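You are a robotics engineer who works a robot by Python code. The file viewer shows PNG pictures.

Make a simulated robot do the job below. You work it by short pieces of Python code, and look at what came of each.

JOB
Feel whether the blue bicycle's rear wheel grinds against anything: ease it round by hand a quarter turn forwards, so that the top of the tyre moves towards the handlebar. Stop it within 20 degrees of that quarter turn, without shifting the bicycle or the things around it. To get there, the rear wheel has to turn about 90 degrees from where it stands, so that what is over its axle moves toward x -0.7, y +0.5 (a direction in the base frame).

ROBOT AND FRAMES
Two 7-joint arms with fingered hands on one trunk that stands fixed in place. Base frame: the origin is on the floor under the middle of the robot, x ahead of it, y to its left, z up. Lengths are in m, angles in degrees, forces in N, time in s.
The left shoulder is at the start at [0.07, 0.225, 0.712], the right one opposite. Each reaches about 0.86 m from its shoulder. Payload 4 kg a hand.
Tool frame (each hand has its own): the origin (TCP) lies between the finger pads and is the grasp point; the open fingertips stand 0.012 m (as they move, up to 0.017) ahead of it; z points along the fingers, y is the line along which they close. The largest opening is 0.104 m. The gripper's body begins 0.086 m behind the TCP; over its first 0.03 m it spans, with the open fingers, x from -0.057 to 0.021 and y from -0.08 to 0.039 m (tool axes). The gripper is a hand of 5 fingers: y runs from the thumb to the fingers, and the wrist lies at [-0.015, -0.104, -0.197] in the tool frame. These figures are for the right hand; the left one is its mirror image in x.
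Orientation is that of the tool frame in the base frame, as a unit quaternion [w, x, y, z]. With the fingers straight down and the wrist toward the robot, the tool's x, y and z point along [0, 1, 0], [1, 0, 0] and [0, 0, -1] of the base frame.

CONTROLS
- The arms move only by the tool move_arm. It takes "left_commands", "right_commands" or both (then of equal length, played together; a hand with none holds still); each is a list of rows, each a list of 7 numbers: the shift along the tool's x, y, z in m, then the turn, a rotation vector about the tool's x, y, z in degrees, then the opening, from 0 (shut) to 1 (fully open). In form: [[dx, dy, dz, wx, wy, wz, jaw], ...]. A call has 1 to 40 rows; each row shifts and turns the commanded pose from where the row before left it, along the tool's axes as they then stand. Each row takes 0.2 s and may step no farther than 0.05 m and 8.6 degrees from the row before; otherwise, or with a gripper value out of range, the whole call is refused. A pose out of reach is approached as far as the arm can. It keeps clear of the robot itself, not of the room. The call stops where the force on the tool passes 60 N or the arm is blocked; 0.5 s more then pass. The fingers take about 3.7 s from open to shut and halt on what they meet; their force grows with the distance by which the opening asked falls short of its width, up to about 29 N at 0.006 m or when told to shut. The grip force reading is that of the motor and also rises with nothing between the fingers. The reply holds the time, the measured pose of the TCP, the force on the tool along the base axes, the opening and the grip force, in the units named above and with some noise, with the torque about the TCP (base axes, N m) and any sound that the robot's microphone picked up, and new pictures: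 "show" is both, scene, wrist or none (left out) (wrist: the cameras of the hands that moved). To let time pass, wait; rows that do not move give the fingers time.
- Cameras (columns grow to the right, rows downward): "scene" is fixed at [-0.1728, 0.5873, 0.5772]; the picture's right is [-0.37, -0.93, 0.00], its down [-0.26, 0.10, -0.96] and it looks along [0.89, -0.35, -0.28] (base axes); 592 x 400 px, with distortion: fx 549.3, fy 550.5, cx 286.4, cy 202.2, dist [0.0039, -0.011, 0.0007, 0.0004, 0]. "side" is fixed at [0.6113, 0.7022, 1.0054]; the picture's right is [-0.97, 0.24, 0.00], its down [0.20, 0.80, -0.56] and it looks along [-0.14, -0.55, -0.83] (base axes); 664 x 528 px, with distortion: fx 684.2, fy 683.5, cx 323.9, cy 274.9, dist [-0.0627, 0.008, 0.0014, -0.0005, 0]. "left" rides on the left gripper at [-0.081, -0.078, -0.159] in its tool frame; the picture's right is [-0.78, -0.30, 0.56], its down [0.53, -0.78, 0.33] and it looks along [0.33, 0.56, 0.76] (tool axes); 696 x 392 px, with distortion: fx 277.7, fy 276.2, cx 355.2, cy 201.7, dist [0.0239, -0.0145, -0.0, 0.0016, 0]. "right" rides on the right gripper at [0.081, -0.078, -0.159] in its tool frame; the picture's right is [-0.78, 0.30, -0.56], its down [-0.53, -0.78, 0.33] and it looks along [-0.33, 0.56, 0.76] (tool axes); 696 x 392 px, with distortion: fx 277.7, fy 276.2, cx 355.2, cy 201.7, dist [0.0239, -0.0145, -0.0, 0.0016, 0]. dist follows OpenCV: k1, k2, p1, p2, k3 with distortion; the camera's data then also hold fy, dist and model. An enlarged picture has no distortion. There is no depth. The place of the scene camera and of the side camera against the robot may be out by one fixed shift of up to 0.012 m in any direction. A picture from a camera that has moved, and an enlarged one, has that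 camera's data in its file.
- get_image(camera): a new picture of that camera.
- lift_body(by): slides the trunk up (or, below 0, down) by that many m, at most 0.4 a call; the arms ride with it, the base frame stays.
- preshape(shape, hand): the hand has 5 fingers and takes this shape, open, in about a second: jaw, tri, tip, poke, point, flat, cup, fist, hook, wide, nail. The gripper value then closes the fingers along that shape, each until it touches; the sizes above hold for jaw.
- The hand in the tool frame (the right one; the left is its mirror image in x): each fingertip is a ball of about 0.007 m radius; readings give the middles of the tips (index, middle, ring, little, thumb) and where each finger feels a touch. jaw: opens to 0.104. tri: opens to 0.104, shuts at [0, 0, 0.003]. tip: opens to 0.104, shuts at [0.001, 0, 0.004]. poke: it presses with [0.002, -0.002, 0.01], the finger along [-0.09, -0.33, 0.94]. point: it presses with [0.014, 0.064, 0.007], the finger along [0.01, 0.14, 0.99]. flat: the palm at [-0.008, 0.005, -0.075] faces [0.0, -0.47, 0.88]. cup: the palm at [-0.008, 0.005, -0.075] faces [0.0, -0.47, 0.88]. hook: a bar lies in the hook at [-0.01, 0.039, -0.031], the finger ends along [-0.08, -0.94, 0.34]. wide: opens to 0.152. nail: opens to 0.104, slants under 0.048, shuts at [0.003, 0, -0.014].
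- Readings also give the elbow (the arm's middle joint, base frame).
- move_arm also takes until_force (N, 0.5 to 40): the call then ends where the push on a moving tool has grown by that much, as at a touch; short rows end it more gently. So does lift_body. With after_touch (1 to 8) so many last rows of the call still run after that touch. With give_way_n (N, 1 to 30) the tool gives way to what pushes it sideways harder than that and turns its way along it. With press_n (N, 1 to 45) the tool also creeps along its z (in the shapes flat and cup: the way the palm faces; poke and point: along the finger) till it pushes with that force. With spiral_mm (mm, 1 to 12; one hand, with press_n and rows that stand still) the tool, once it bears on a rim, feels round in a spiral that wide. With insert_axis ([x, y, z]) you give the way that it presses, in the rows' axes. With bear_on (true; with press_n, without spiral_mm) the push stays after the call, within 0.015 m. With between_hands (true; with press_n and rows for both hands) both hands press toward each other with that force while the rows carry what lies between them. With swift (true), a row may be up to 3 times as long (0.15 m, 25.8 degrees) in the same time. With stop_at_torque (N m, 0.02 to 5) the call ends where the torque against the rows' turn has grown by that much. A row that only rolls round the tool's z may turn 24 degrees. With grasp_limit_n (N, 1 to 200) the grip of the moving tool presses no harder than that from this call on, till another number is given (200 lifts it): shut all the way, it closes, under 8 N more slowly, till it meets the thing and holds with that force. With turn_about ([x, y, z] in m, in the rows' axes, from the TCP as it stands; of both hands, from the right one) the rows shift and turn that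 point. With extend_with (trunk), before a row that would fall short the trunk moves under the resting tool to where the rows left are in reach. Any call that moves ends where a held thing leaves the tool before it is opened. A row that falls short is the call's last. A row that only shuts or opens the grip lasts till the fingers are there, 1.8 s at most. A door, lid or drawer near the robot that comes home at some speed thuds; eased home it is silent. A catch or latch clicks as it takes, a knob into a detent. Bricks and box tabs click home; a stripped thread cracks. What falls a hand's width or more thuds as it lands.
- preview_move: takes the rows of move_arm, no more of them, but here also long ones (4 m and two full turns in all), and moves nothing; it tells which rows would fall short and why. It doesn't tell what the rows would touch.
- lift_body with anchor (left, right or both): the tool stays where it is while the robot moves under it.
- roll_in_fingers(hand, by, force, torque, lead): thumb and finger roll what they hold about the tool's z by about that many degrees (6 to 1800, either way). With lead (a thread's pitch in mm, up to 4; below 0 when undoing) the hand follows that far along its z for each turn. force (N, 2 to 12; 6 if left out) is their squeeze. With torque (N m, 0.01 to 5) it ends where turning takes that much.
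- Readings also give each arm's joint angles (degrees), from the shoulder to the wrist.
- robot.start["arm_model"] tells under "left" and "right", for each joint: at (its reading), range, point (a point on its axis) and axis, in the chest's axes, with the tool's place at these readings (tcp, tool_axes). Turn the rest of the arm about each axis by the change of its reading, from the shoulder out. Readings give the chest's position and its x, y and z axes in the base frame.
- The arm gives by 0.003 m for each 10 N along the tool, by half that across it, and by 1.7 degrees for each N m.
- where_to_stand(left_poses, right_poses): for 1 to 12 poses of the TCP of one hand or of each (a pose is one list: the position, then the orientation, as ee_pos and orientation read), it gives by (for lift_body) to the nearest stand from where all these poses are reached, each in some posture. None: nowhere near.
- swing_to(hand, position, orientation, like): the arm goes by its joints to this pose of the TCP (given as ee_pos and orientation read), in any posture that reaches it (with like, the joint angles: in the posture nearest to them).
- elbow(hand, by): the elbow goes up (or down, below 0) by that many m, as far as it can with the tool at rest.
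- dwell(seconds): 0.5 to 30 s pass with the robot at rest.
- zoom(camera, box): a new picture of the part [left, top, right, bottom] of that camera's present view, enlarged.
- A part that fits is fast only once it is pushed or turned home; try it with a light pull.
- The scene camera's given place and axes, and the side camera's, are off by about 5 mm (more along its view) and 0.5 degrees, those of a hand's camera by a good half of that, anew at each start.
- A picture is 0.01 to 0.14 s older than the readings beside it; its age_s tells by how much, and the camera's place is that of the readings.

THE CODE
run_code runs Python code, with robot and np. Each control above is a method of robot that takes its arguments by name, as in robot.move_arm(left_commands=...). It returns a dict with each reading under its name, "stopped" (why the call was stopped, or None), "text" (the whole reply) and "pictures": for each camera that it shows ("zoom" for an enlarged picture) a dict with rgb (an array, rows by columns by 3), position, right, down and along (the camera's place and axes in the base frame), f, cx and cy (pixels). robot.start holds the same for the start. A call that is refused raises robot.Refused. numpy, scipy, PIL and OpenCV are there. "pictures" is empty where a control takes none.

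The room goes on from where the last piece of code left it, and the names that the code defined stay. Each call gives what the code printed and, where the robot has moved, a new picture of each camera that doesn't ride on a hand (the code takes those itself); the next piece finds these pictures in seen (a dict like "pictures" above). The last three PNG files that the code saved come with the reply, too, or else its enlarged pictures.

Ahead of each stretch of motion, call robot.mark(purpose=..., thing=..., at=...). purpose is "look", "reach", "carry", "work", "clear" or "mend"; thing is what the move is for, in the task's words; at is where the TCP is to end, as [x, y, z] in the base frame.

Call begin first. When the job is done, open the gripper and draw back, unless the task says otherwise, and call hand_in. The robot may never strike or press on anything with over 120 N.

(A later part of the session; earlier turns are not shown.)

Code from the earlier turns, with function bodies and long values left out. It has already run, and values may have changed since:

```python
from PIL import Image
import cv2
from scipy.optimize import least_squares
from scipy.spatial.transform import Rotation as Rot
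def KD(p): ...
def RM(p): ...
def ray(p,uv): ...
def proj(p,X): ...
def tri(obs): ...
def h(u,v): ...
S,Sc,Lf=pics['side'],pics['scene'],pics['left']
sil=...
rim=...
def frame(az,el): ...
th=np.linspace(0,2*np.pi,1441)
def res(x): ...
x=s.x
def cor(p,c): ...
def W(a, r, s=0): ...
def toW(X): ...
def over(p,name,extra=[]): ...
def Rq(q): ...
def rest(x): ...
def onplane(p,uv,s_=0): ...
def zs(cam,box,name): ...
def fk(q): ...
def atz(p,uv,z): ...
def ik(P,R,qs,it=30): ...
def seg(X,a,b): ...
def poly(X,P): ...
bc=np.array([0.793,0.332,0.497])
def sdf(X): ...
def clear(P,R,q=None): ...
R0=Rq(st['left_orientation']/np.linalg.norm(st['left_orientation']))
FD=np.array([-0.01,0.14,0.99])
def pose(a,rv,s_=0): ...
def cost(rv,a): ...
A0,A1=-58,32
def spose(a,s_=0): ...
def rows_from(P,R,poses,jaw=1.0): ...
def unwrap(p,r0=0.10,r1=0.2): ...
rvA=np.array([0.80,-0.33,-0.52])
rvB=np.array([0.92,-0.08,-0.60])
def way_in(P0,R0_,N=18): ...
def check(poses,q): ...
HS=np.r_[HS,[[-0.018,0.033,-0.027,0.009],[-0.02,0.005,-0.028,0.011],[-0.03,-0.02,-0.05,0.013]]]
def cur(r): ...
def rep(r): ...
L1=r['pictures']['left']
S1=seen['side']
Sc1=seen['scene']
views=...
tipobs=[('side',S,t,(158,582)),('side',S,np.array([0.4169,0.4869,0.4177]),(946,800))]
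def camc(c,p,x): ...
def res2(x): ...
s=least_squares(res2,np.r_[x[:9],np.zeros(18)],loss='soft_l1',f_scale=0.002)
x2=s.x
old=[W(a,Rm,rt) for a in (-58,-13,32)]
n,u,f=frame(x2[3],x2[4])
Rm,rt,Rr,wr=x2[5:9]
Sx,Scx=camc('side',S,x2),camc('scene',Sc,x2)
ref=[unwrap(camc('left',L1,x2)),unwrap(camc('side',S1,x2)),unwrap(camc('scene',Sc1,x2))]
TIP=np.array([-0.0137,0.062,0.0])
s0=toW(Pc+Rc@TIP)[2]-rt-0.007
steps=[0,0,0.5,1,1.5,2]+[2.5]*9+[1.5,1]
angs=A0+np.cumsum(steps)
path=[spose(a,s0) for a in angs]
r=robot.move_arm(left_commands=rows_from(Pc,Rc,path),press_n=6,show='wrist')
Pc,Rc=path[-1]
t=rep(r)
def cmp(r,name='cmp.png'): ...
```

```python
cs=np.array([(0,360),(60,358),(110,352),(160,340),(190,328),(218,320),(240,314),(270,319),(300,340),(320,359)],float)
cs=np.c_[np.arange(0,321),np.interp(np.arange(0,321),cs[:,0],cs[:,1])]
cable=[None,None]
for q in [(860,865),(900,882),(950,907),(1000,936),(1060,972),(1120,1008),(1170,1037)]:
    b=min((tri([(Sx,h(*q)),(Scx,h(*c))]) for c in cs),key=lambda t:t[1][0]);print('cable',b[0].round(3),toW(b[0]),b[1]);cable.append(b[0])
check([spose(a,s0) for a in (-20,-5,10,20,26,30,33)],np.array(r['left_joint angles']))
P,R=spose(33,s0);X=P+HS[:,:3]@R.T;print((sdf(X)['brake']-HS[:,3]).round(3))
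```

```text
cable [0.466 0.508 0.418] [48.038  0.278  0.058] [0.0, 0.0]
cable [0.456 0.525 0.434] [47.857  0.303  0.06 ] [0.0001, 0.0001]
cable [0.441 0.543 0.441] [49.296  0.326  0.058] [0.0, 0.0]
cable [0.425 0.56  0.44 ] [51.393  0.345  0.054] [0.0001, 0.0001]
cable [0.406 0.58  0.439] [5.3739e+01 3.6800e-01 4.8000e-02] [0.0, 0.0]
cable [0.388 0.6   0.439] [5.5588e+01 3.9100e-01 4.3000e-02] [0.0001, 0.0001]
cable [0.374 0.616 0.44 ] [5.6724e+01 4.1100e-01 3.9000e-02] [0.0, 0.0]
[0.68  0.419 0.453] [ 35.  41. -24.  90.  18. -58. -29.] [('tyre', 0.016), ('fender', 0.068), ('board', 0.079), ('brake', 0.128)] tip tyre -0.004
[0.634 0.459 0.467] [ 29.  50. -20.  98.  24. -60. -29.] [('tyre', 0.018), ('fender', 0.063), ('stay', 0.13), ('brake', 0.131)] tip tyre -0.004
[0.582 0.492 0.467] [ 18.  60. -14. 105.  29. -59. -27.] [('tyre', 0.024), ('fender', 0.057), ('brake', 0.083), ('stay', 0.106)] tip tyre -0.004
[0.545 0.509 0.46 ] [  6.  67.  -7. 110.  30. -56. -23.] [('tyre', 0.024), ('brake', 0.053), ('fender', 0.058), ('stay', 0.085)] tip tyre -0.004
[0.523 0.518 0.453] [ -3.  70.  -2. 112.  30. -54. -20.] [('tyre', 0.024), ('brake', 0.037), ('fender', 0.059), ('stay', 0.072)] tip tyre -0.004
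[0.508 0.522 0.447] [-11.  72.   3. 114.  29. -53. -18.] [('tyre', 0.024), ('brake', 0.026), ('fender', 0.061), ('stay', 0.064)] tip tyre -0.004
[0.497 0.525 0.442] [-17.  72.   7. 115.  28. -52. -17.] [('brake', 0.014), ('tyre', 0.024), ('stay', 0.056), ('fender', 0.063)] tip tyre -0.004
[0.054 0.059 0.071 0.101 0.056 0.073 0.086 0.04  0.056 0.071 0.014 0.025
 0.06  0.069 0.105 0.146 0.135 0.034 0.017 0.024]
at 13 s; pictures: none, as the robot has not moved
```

```python
rvM=rvA+(rvB-rvA)*30/90;rvE=np.array([0.98,0.16,-0.9])
def spose2(a,s_=0):
    t=np.clip((a+28)/60.5,0,1);return pose(a,rvM+(rvE-rvM)*t,s_)
steps=[0.5,1,1.5,2]+[2.5]*20+[2,1.5,1,0.7,0.3,0,0]
angs=-28+np.cumsum(steps);print(angs[-1],len(angs))
path=[spose2(a,s0) for a in angs]
check(path[3::3],np.array(r['left_joint angles']))
print(np.degrees(np.arccos(-(path[-1][1]@FD)@n)))
print(robot.preview_move(left_commands=rows_from(Pc,Rc,path))['text'])
```

```text
32.5 31
[0.689 0.41  0.45 ] [ 37.  40. -25.  87.  18. -58. -30.] [('tyre', 0.016), ('fender', 0.07), ('board', 0.07), ('brake', 0.129)] tip tyre -0.004
[0.67  0.432 0.462] [ 37.  44. -25.  90.  24. -62. -34.] [('tyre', 0.018), ('fender', 0.062), ('board', 0.094), ('brake', 0.131)] tip tyre -0.004
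[0.648 0.453 0.471] [ 36.  49. -24.  93.  28. -65. -36.] [('tyre', 0.02), ('fender', 0.059), ('board', 0.122), ('brake', 0.136)] tip tyre -0.004
[0.625 0.472 0.477] [ 34.  53. -23.  96.  32. -67. -39.] [('tyre', 0.023), ('fender', 0.058), ('brake', 0.125), ('stay', 0.137)] tip tyre -0.004
[0.6   0.488 0.479] [ 31.  58. -22.  99.  36. -68. -41.] [('tyre', 0.024), ('fender', 0.055), ('brake', 0.106), ('stay', 0.128)] tip tyre -0.004
[0.575 0.502 0.478] [ 28.  62. -20. 102.  39. -69. -42.] [('tyre', 0.024), ('fender', 0.055), ('brake', 0.086), ('stay', 0.118)] tip tyre -0.004
[0.55  0.514 0.473] [ 23.  67. -19. 105.  41. -68. -43.] [('tyre', 0.024), ('fender', 0.056), ('brake', 0.066), ('stay', 0.104)] tip tyre -0.004
[0.526 0.522 0.466] [ 18.  72. -18. 107.  43. -67. -42.] [('tyre', 0.024), ('brake', 0.047), ('fender', 0.06), ('stay', 0.088)] tip tyre -0.004
[0.516 0.525 0.461] [ 15.  74. -18. 109.  44. -66. -42.] [('tyre', 0.024), ('brake', 0.038), ('fender', 0.061), ('stay', 0.078)] tip tyre -0.004
[0.515 0.526 0.461] [ 15.  74. -18. 109.  44. -66. -42.] [('tyre', 0.024), ('brake', 0.037), ('fender', 0.062), ('stay', 0.077)] tip tyre -0.004
8.103646149533416
every row is in reach
left fingertips at the last pose, as now bent (base frame): [[0.55, 0.491, 0.416], [0.506, 0.492, 0.499], [0.515, 0.493, 0.511], [0.522, 0.493, 0.522], [0.52, 0.487, 0.444]]
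at 13 s; pictures: scene, side
```

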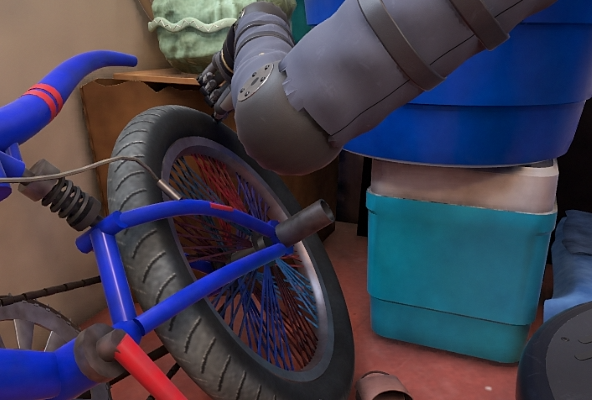

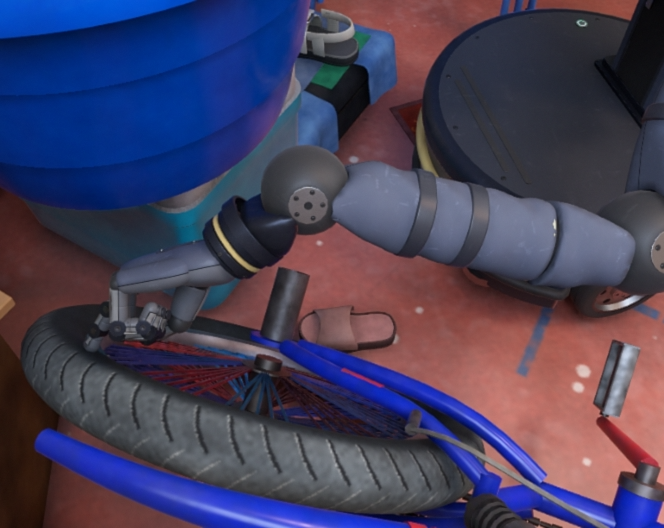

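```python
robot.mark(purpose='work',thing="blue bicycle's rear wheel",at=[float(v) for v in path[-1][0]])
r=robot.move_arm(left_commands=rows_from(Pc,Rc,path),press_n=7,show='wrist');Pc,Rc=path[-1]
t=rep(r)
a_,b_,l_=cmp(r);over(camc('left',l_,x2),'o_left.png',[t])
```

```text
time_s: 18.9
left_ee_pos: [0.5165, 0.522, 0.4632]
left_orientation: [-0.367, 0.851, 0.258, 0.273]
left_force: [-1.3, -6.1, 5.1]
left_mean force: [-1.05, -5.88, 4.37]
left_wrist_torque: [-0.41, -0.09, -0.25]
left_gripper_width: 0.0959
left_grip_force: 0.0
left_shape: point
left_fingertips: [[-0.0152, 0.0619, 0.0007], [0.0099, -0.0082, -0.0583], [0.0249, -0.009, -0.0622], [0.0372, -0.0097, -0.0674], [-0.0176, 0.0307, -0.0277]]
left_touch: [[-0.012, 0.0683, 0.0056], -, -, -, -]
left_joint angles: [15.8, 74.4, -18.3, 108.8, 44.2, -65.3, -41.3]
left_elbow: [0.1156, 0.5412, 0.6261]
right_ee_pos: [0.6064, 0.0851, 0.563]
right_orientation: [-0.001, 0.708, 0.707, 0.0]
right_force: [0.5, 0.5, -0.1]
right_mean force: [-0.06, 0.08, 0.08]
right_wrist_torque: [0.0, -0.02, 0.01]
right_gripper_width: 0.1036
right_grip_force: 0.0
right_shape: jaw
right_fingertips: [[0.0066, 0.058, 0.0024], [-0.0115, 0.0591, 0.0036], [-0.0284, 0.0589, 0.001], [-0.0427, 0.0568, -0.0183], [0.001, -0.0589, 0.0018]]
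right_joint angles: [101.3, 2.6, -96.6, 76.9, -113.8, 77.4, -101.5]
right_elbow: [0.3968, -0.2223, 0.7733]
left joints allow a turn about the tool's z of: [180.0, -280.0]
trunk travel left (down, up): [-0.207, 0.733]
chest position: [-0.0017, 0.0001, 0.7112]
chest axes: [[1.0, 0.0, 0.0005], [0.0, 1.0, 0.0007], [-0.0005, -0.0007, 1.0]]
TIP [0.5454 0.4819 0.4229] [31.941  0.239  0.041] F n/tan/rad [ 7.7 -2.5 -0.5]
at 19 s; pictures: scene, side, cmp.png, o_left.png
```

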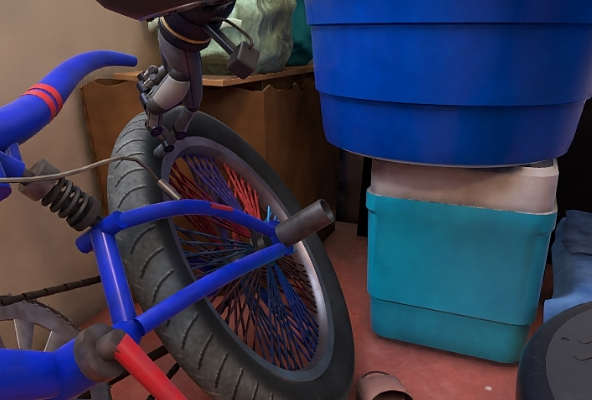

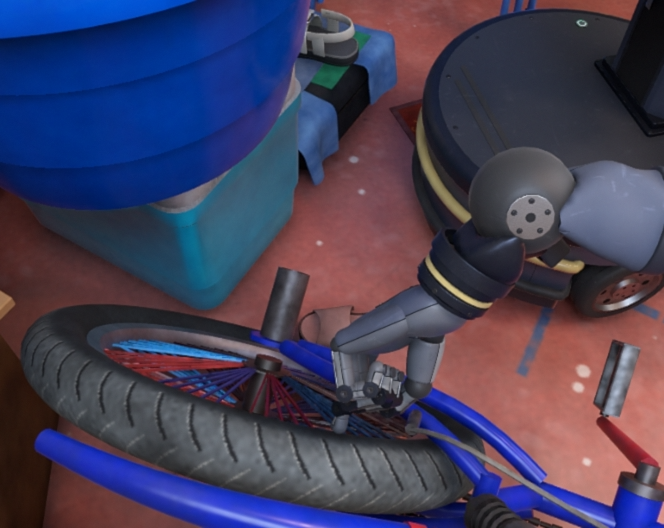

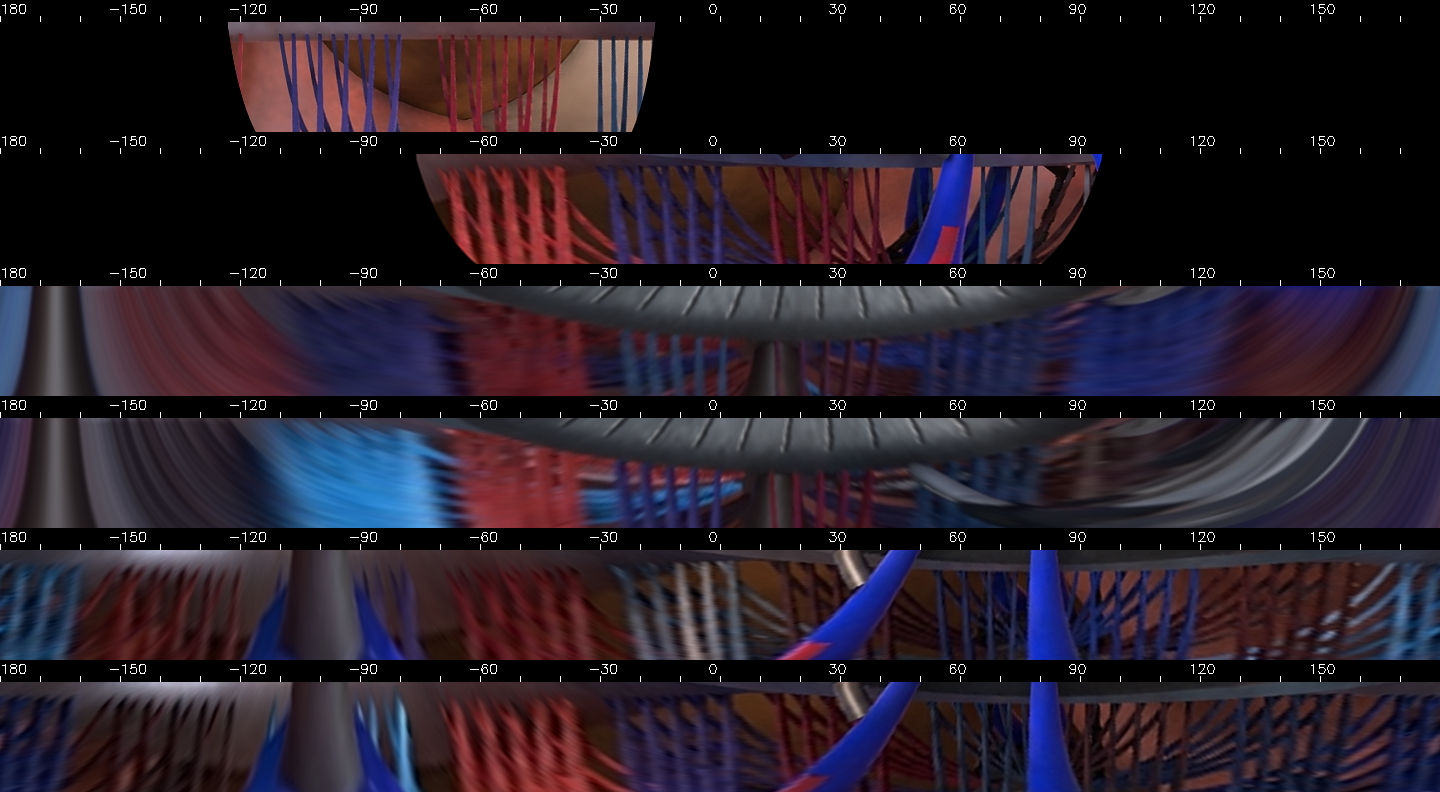

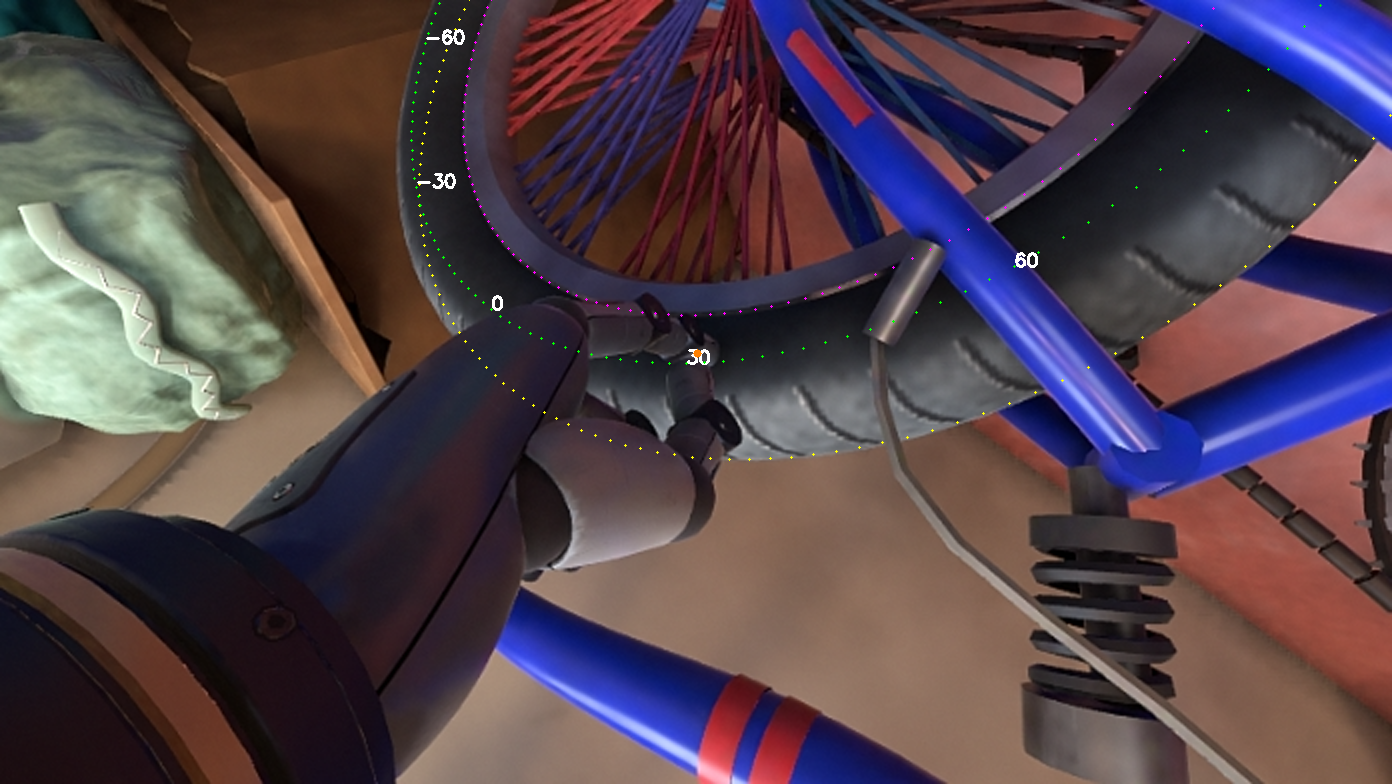

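```python
rvF=np.array([0.95,0.48,-1.15])
def spose3(a,s_=0):
    t=np.clip((a-32.5)/9,0,1);return pose(a,rvE+(rvF-rvE)*t,s_)
steps=[0.4,0.8,1.1,1.2,1.2,1.2,1.1,0.9,0.7,0.4]
angs=32.5+np.cumsum(steps);print(angs[-1])
path=[spose3(a,s0) for a in angs]
check(path[1::2],np.array(r['left_joint angles']))
P,R=path[-1];print(np.degrees(np.arccos(-(R@FD)@n)),sdf((P+R@TIP)[None])['brake']-0.008)
lc=camc('left',l_,x2)
for o in ([(Sx,h(824,858)),(lc,h(878,338)),(Scx,h(321,362))],[(Sx,h(832,828)),(lc,h(930,248)),(Scx,h(357,397))]):
    X,e=tri(o);print(X.round(3),toW(X),e)
print(robot.preview_move(left_commands=rows_from(Pc,Rc,path))['text'])
```

```text
41.5
[0.513 0.526 0.461] [ 18.  74. -20. 108.  45. -69. -44.] [('tyre', 0.024), ('brake', 0.035), ('fender', 0.062), ('stay', 0.075)] tip tyre -0.004
[0.509 0.527 0.46 ] [ 23.  71. -22. 106.  46. -75. -49.] [('tyre', 0.024), ('brake', 0.032), ('fender', 0.063), ('stay', 0.068)] tip tyre -0.004
[0.506 0.528 0.458] [ 27.  69. -25. 105.  46. -81. -54.] [('tyre', 0.024), ('brake', 0.029), ('stay', 0.06), ('fender', 0.065)] tip tyre -0.004
[0.503 0.528 0.456] [ 30.  67. -27. 103.  46. -86. -58.] [('tyre', 0.023), ('brake', 0.026), ('stay', 0.053), ('fender', 0.068)] tip tyre -0.004
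[0.502 0.528 0.454] [ 32.  66. -28. 102.  46. -88. -60.] [('brake', 0.023), ('tyre', 0.023), ('stay', 0.049), ('fender', 0.07)] tip tyre -0.004
17.29221777247848 [0.02326456]
[0.477 0.494 0.4  ] [48.5    0.253  0.052] [0.0004, 0.0008, 0.0005]
[0.463 0.474 0.38 ] [54.024  0.234  0.06 ] [0.0008, 0.0014, 0.002]
every row is in reach
left fingertips at the last pose, as now bent (base frame): [[0.513, 0.492, 0.401], [0.502, 0.485, 0.494], [0.515, 0.484, 0.503], [0.525, 0.481, 0.511], [0.496, 0.487, 0.438]]
at 19 s; pictures: scene, side
```

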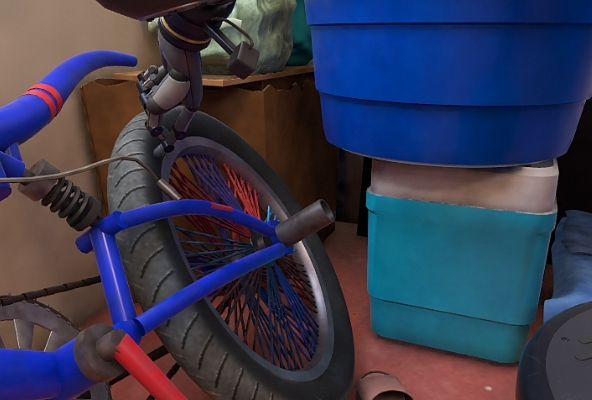

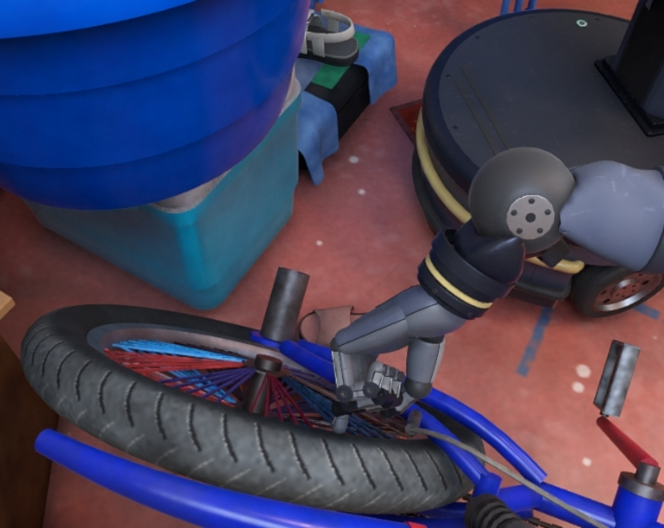

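```python
robot.mark(purpose='work',thing="blue bicycle's rear wheel",at=[float(v) for v in path[-1][0]])
r=robot.move_arm(left_commands=rows_from(Pc,Rc,path),press_n=8,show='wrist');Pc,Rc=path[-1]
t=rep(r)
a_,b_,l_=cmp(r);over(camc('left',l_,x2),'o_left.png',[t])
```

```text
time_s: 21.4
left_ee_pos: [0.5032, 0.5246, 0.4565]
left_orientation: [-0.447, 0.871, 0.136, 0.15]
left_force: [-0.7, -5.1, 5.6]
left_wrist_torque: [-0.46, -0.06, -0.1]
left_gripper_width: 0.0959
left_grip_force: 0.1
left_shape: point
left_fingertips: [[-0.0144, 0.0611, -0.0001], [0.0099, -0.0082, -0.0583], [0.0249, -0.009, -0.0622], [0.0372, -0.0097, -0.0674], [-0.0176, 0.0307, -0.0277]]
left_touch: [[-0.011, 0.0683, 0.006], -, -, -, -]
left_joint angles: [32.2, 66.1, -28.2, 102.1, 46.5, -88.2, -59.7]
left_elbow: [0.1597, 0.5219, 0.6021]
right_ee_pos: [0.6064, 0.0852, 0.5629]
right_orientation: [-0.001, 0.708, 0.707, 0.0]
right_force: [-0.4, -0.7, -0.6]
right_wrist_torque: [0.0, -0.01, -0.02]
right_gripper_width: 0.1036
right_grip_force: 0.0
right_shape: jaw
right_fingertips: [[0.0066, 0.058, 0.0024], [-0.0115, 0.0591, 0.0036], [-0.0284, 0.0589, 0.001], [-0.0427, 0.0568, -0.0183], [0.001, -0.0589, 0.0018]]
right_joint angles: [101.3, 2.5, -96.6, 76.9, -113.8, 77.4, -101.5]
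right_elbow: [0.3968, -0.2223, 0.7733]
left joints allow a turn about the tool's z of: [160.0, -280.0]
trunk travel left (down, up): [-0.207, 0.733]
chest position: [-0.0016, 0.0002, 0.7112]
chest axes: [[1.0, 0.0001, 0.0004], [-0.0001, 1.0, 0.0006], [-0.0004, -0.0006, 1.0]]
TIP [0.5126 0.4886 0.4059] [40.9    0.24   0.042] F n/tan/rad [ 7. -3. -0.]
at 21 s; pictures: scene, side, cmp.png, o_left.png
```

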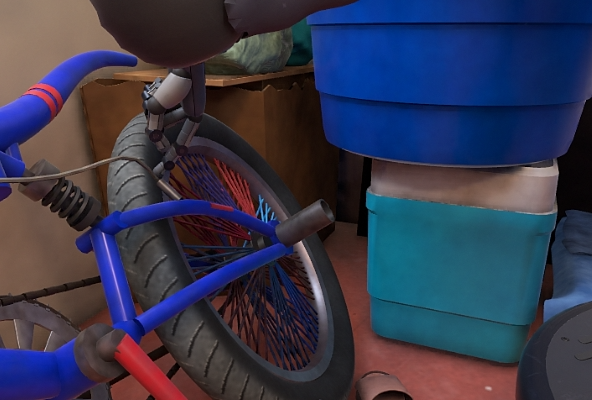

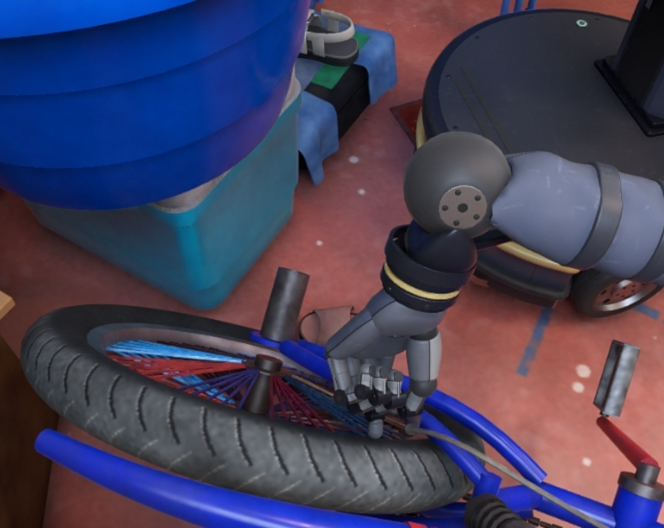

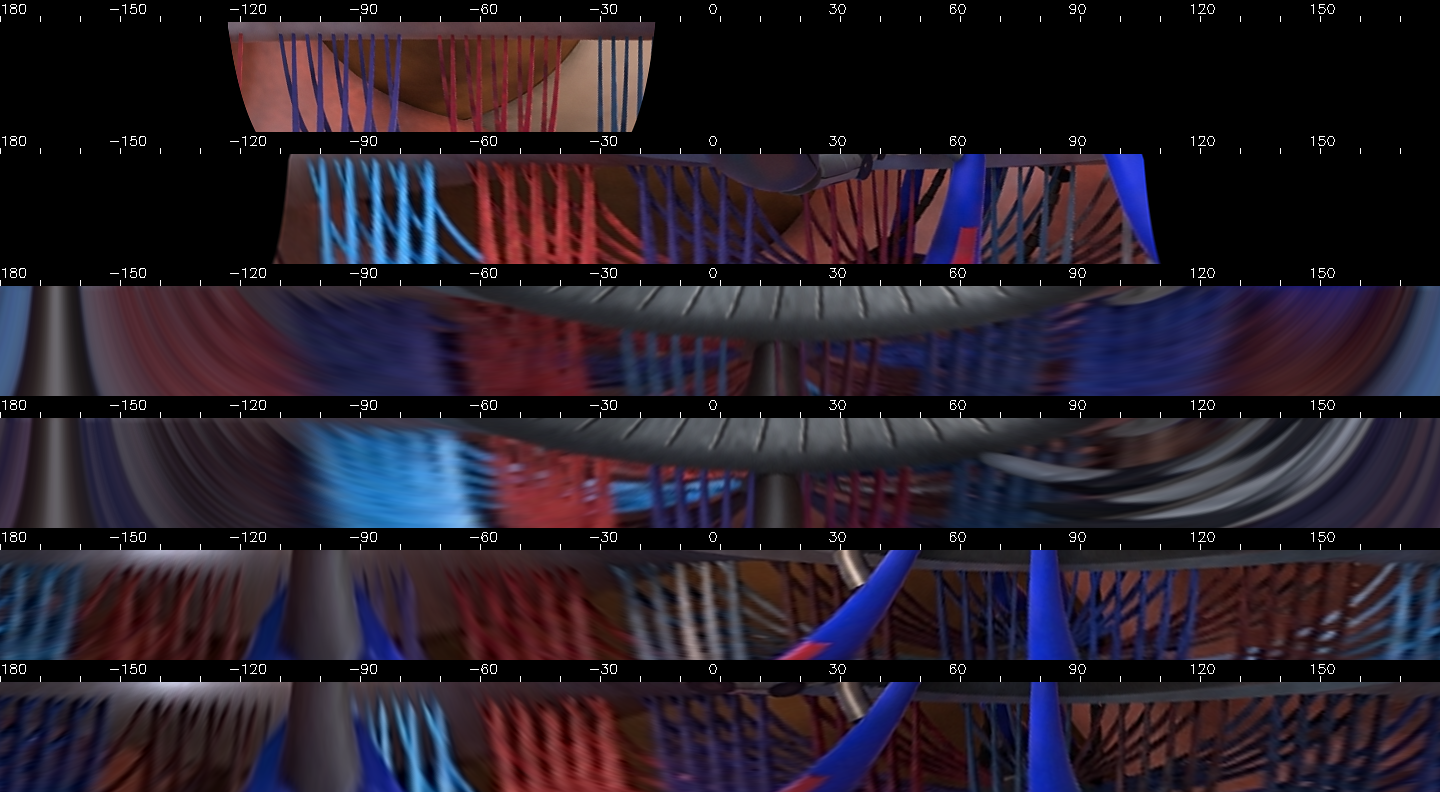

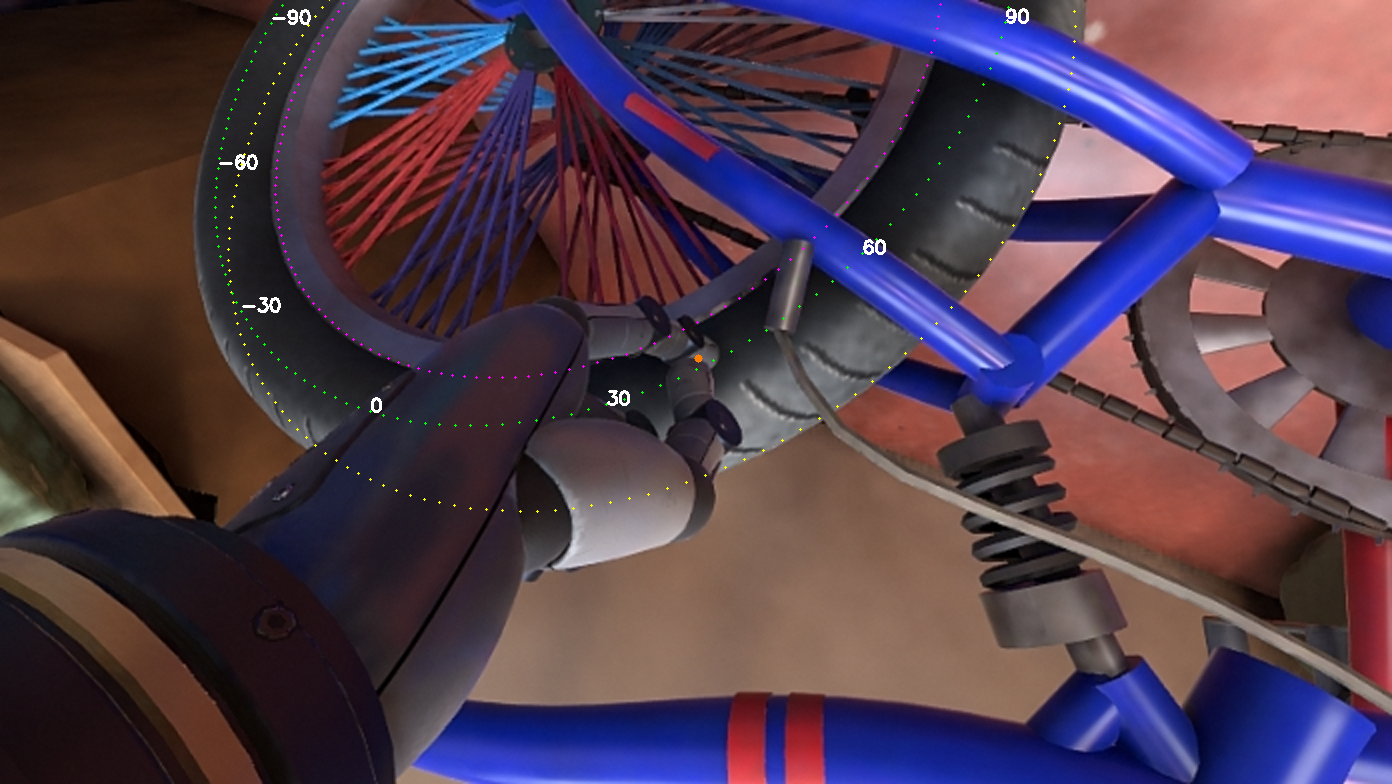

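```python
path=[]
for d in (0.003,0.009,0.02,0.038,0.06,0.082,0.10,0.113,0.12):
    k=max(0,(d-0.02)/0.1)
    path.append((Pc+d*n+np.array([0,0,0.02])*k*k,Rot.from_rotvec(rvF+(rvE-rvF)*k).as_matrix()@R0))
check(path,np.array(r['left_joint angles']))
rows=rows_from(Pc,Rc,path);pv=robot.preview_move(left_commands=rows)['text'];print(pv)
assert 'every row is in reach' in pv and min(min(clear(P,R).values()) for P,R in path)>0.015
robot.mark(purpose='clear',thing="blue bicycle's rear wheel",at=[float(v) for v in path[-1][0]])
r=robot.move_arm(left_commands=rows,show='wrist');Pc,Rc=path[-1]
t=rep(r)
a2,b2,l2=cmp(r)
Image.fromarray(np.vstack([cv2.addWeighted(S['rgb'],.5,a2['rgb'],.5,0)[:,:592],cv2.addWeighted(Sc['rgb'],.5,b2['rgb'],.5,0)])).save('blend.png')
```

```text
[0.5   0.525 0.456] [ 32.  66. -28. 103.  46. -88. -59.] [('brake', 0.024), ('tyre', 0.026), ('stay', 0.049), ('fender', 0.072)] tip tyre -0.001
[0.498 0.521 0.46 ] [ 32.  67. -28. 104.  46. -89. -59.] [('brake', 0.027), ('tyre', 0.032), ('stay', 0.05), ('fender', 0.076)] tip tyre 0.005
[0.493 0.514 0.466] [ 32.  67. -28. 106.  46. -91. -57.] [('brake', 0.034), ('tyre', 0.043), ('stay', 0.053), ('fender', 0.084)] tip tyre 0.016
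[0.484 0.502 0.477] [ 29.  70. -26. 111.  48. -89. -52.] [('brake', 0.049), ('tyre', 0.062), ('stay', 0.065), ('fender', 0.098)] tip brake 0.028
[0.474 0.487 0.492] [ 26.  73. -23. 117.  49. -87. -46.] [('brake', 0.069), ('stay', 0.084), ('tyre', 0.086), ('fender', 0.116)] tip brake 0.047
[0.464 0.472 0.509] [ 23.  77. -19. 122.  50. -85. -39.] [('brake', 0.091), ('stay', 0.106), ('tyre', 0.111), ('fender', 0.136)] tip brake 0.07
[0.456 0.46  0.525] [ 20.  80. -17. 127.  51. -83. -33.] [('brake', 0.111), ('stay', 0.127), ('tyre', 0.132), ('fender', 0.154)] tip brake 0.092
[0.45  0.451 0.536] [ 18.  83. -14. 130.  51. -81. -29.] [('brake', 0.127), ('stay', 0.143), ('tyre', 0.148), ('fender', 0.168)] tip brake 0.108
[0.446 0.446 0.543] [ 17.  85. -13. 131.  52. -80. -26.] [('brake', 0.135), ('stay', 0.152), ('tyre', 0.157), ('fender', 0.176)] tip brake 0.117
every row is in reach
left fingertips at the last pose, as now bent (base frame): [[0.477, 0.406, 0.504], [0.435, 0.407, 0.587], [0.444, 0.408, 0.599], [0.451, 0.408, 0.61], [0.449, 0.402, 0.532]]
time_s: 23.7
left_ee_pos: [0.4482, 0.4439, 0.5425]
left_orientation: [-0.374, 0.849, 0.259, 0.269]
left_force: [0.2, 0.6, 0.7]
left_wrist_torque: [0.05, -0.01, 0.03]
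left_gripper_width: 0.0959
left_grip_force: 0.0
left_shape: point
left_fingertips: [[-0.0143, 0.0631, -0.0003], [0.0099, -0.0082, -0.0583], [0.0249, -0.009, -0.0622], [0.0372, -0.0097, -0.0674], [-0.0176, 0.0307, -0.0277]]
left_joint angles: [18.4, 83.9, -14.0, 131.6, 51.1, -81.0, -26.4]
left_elbow: [0.0987, 0.5519, 0.6804]
right_ee_pos: [0.6065, 0.0866, 0.5627]
right_orientation: [-0.001, 0.708, 0.707, 0.0]
right_force: [-0.5, -0.1, -0.5]
right_wrist_torque: [0.0, -0.03, 0.0]
right_gripper_width: 0.1036
right_grip_force: 0.1
right_shape: jaw
right_fingertips: [[0.0066, 0.058, 0.0024], [-0.0115, 0.0591, 0.0036], [-0.0284, 0.0589, 0.001], [-0.0427, 0.0568, -0.0183], [0.001, -0.0589, 0.0018]]
right_joint angles: [101.3, 2.5, -96.6, 76.9, -113.8, 77.4, -101.5]
right_elbow: [0.3968, -0.2223, 0.7733]
left joints allow a turn about the tool's z of: [150.0, -260.0]
trunk travel left (down, up): [-0.207, 0.733]
chest position: [0.0002, 0.0006, 0.7113]
chest axes: [[1.0, 0.0, -0.0003], [0.0, 1.0, -0.0003], [0.0003, 0.0003, 1.0]]
TIP [0.4783 0.4033 0.5021] [33.366  0.25   0.171] F n/tan/rad [-0.1 -0.4  0.9]
at 24 s; pictures: scene, side, cmp.png, blend.png
```

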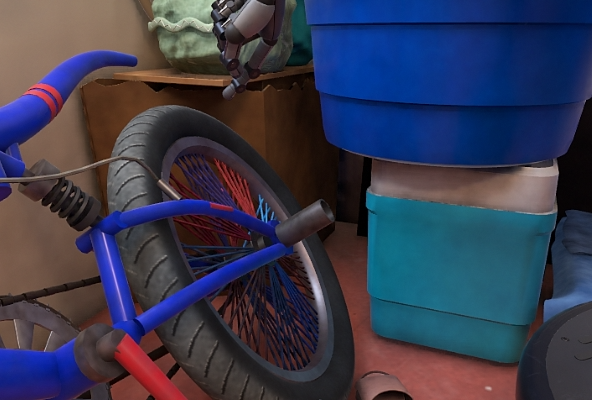

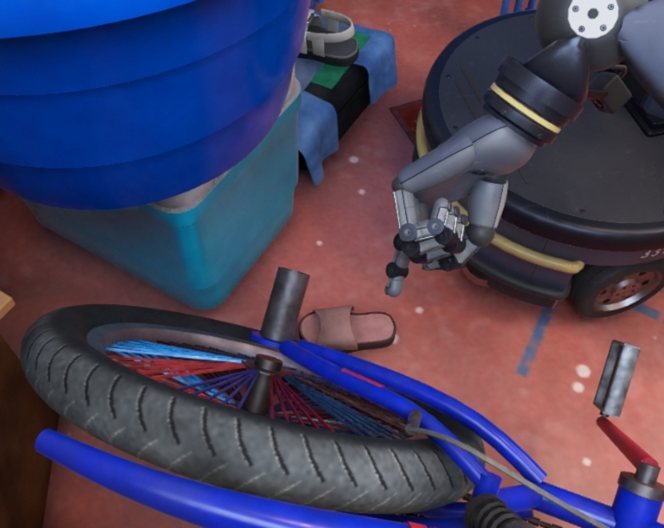

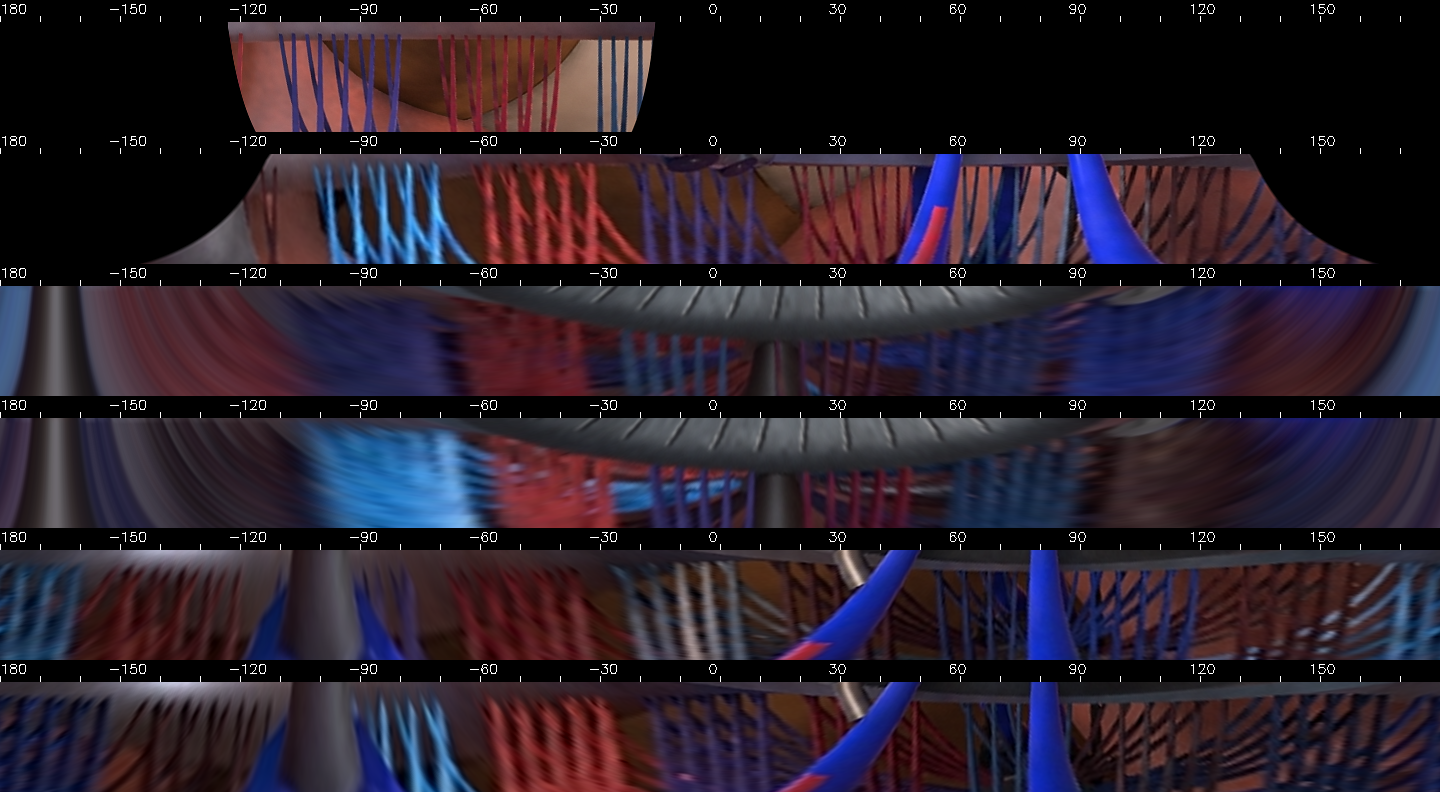

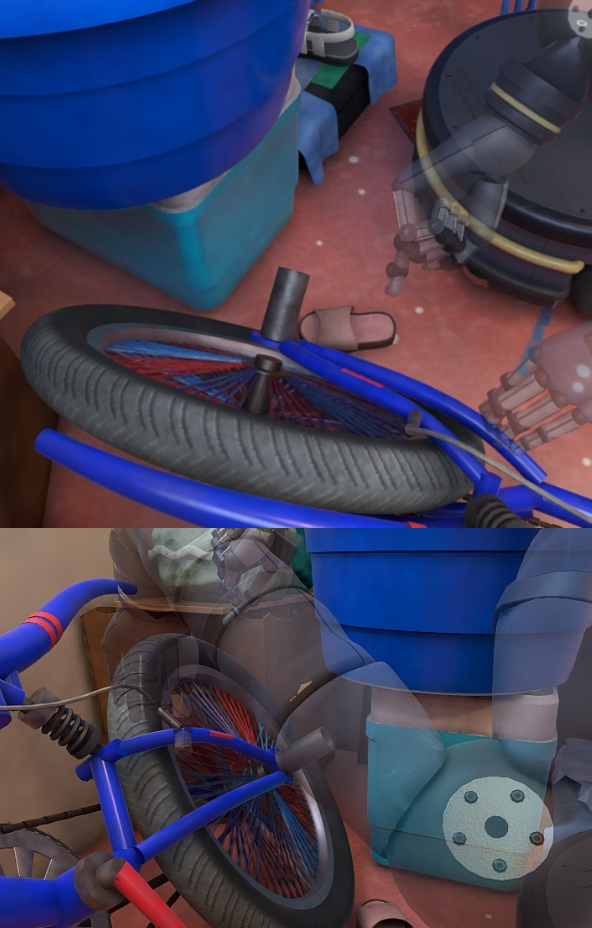

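Request:
hand_in()

```text
Handed in.
```

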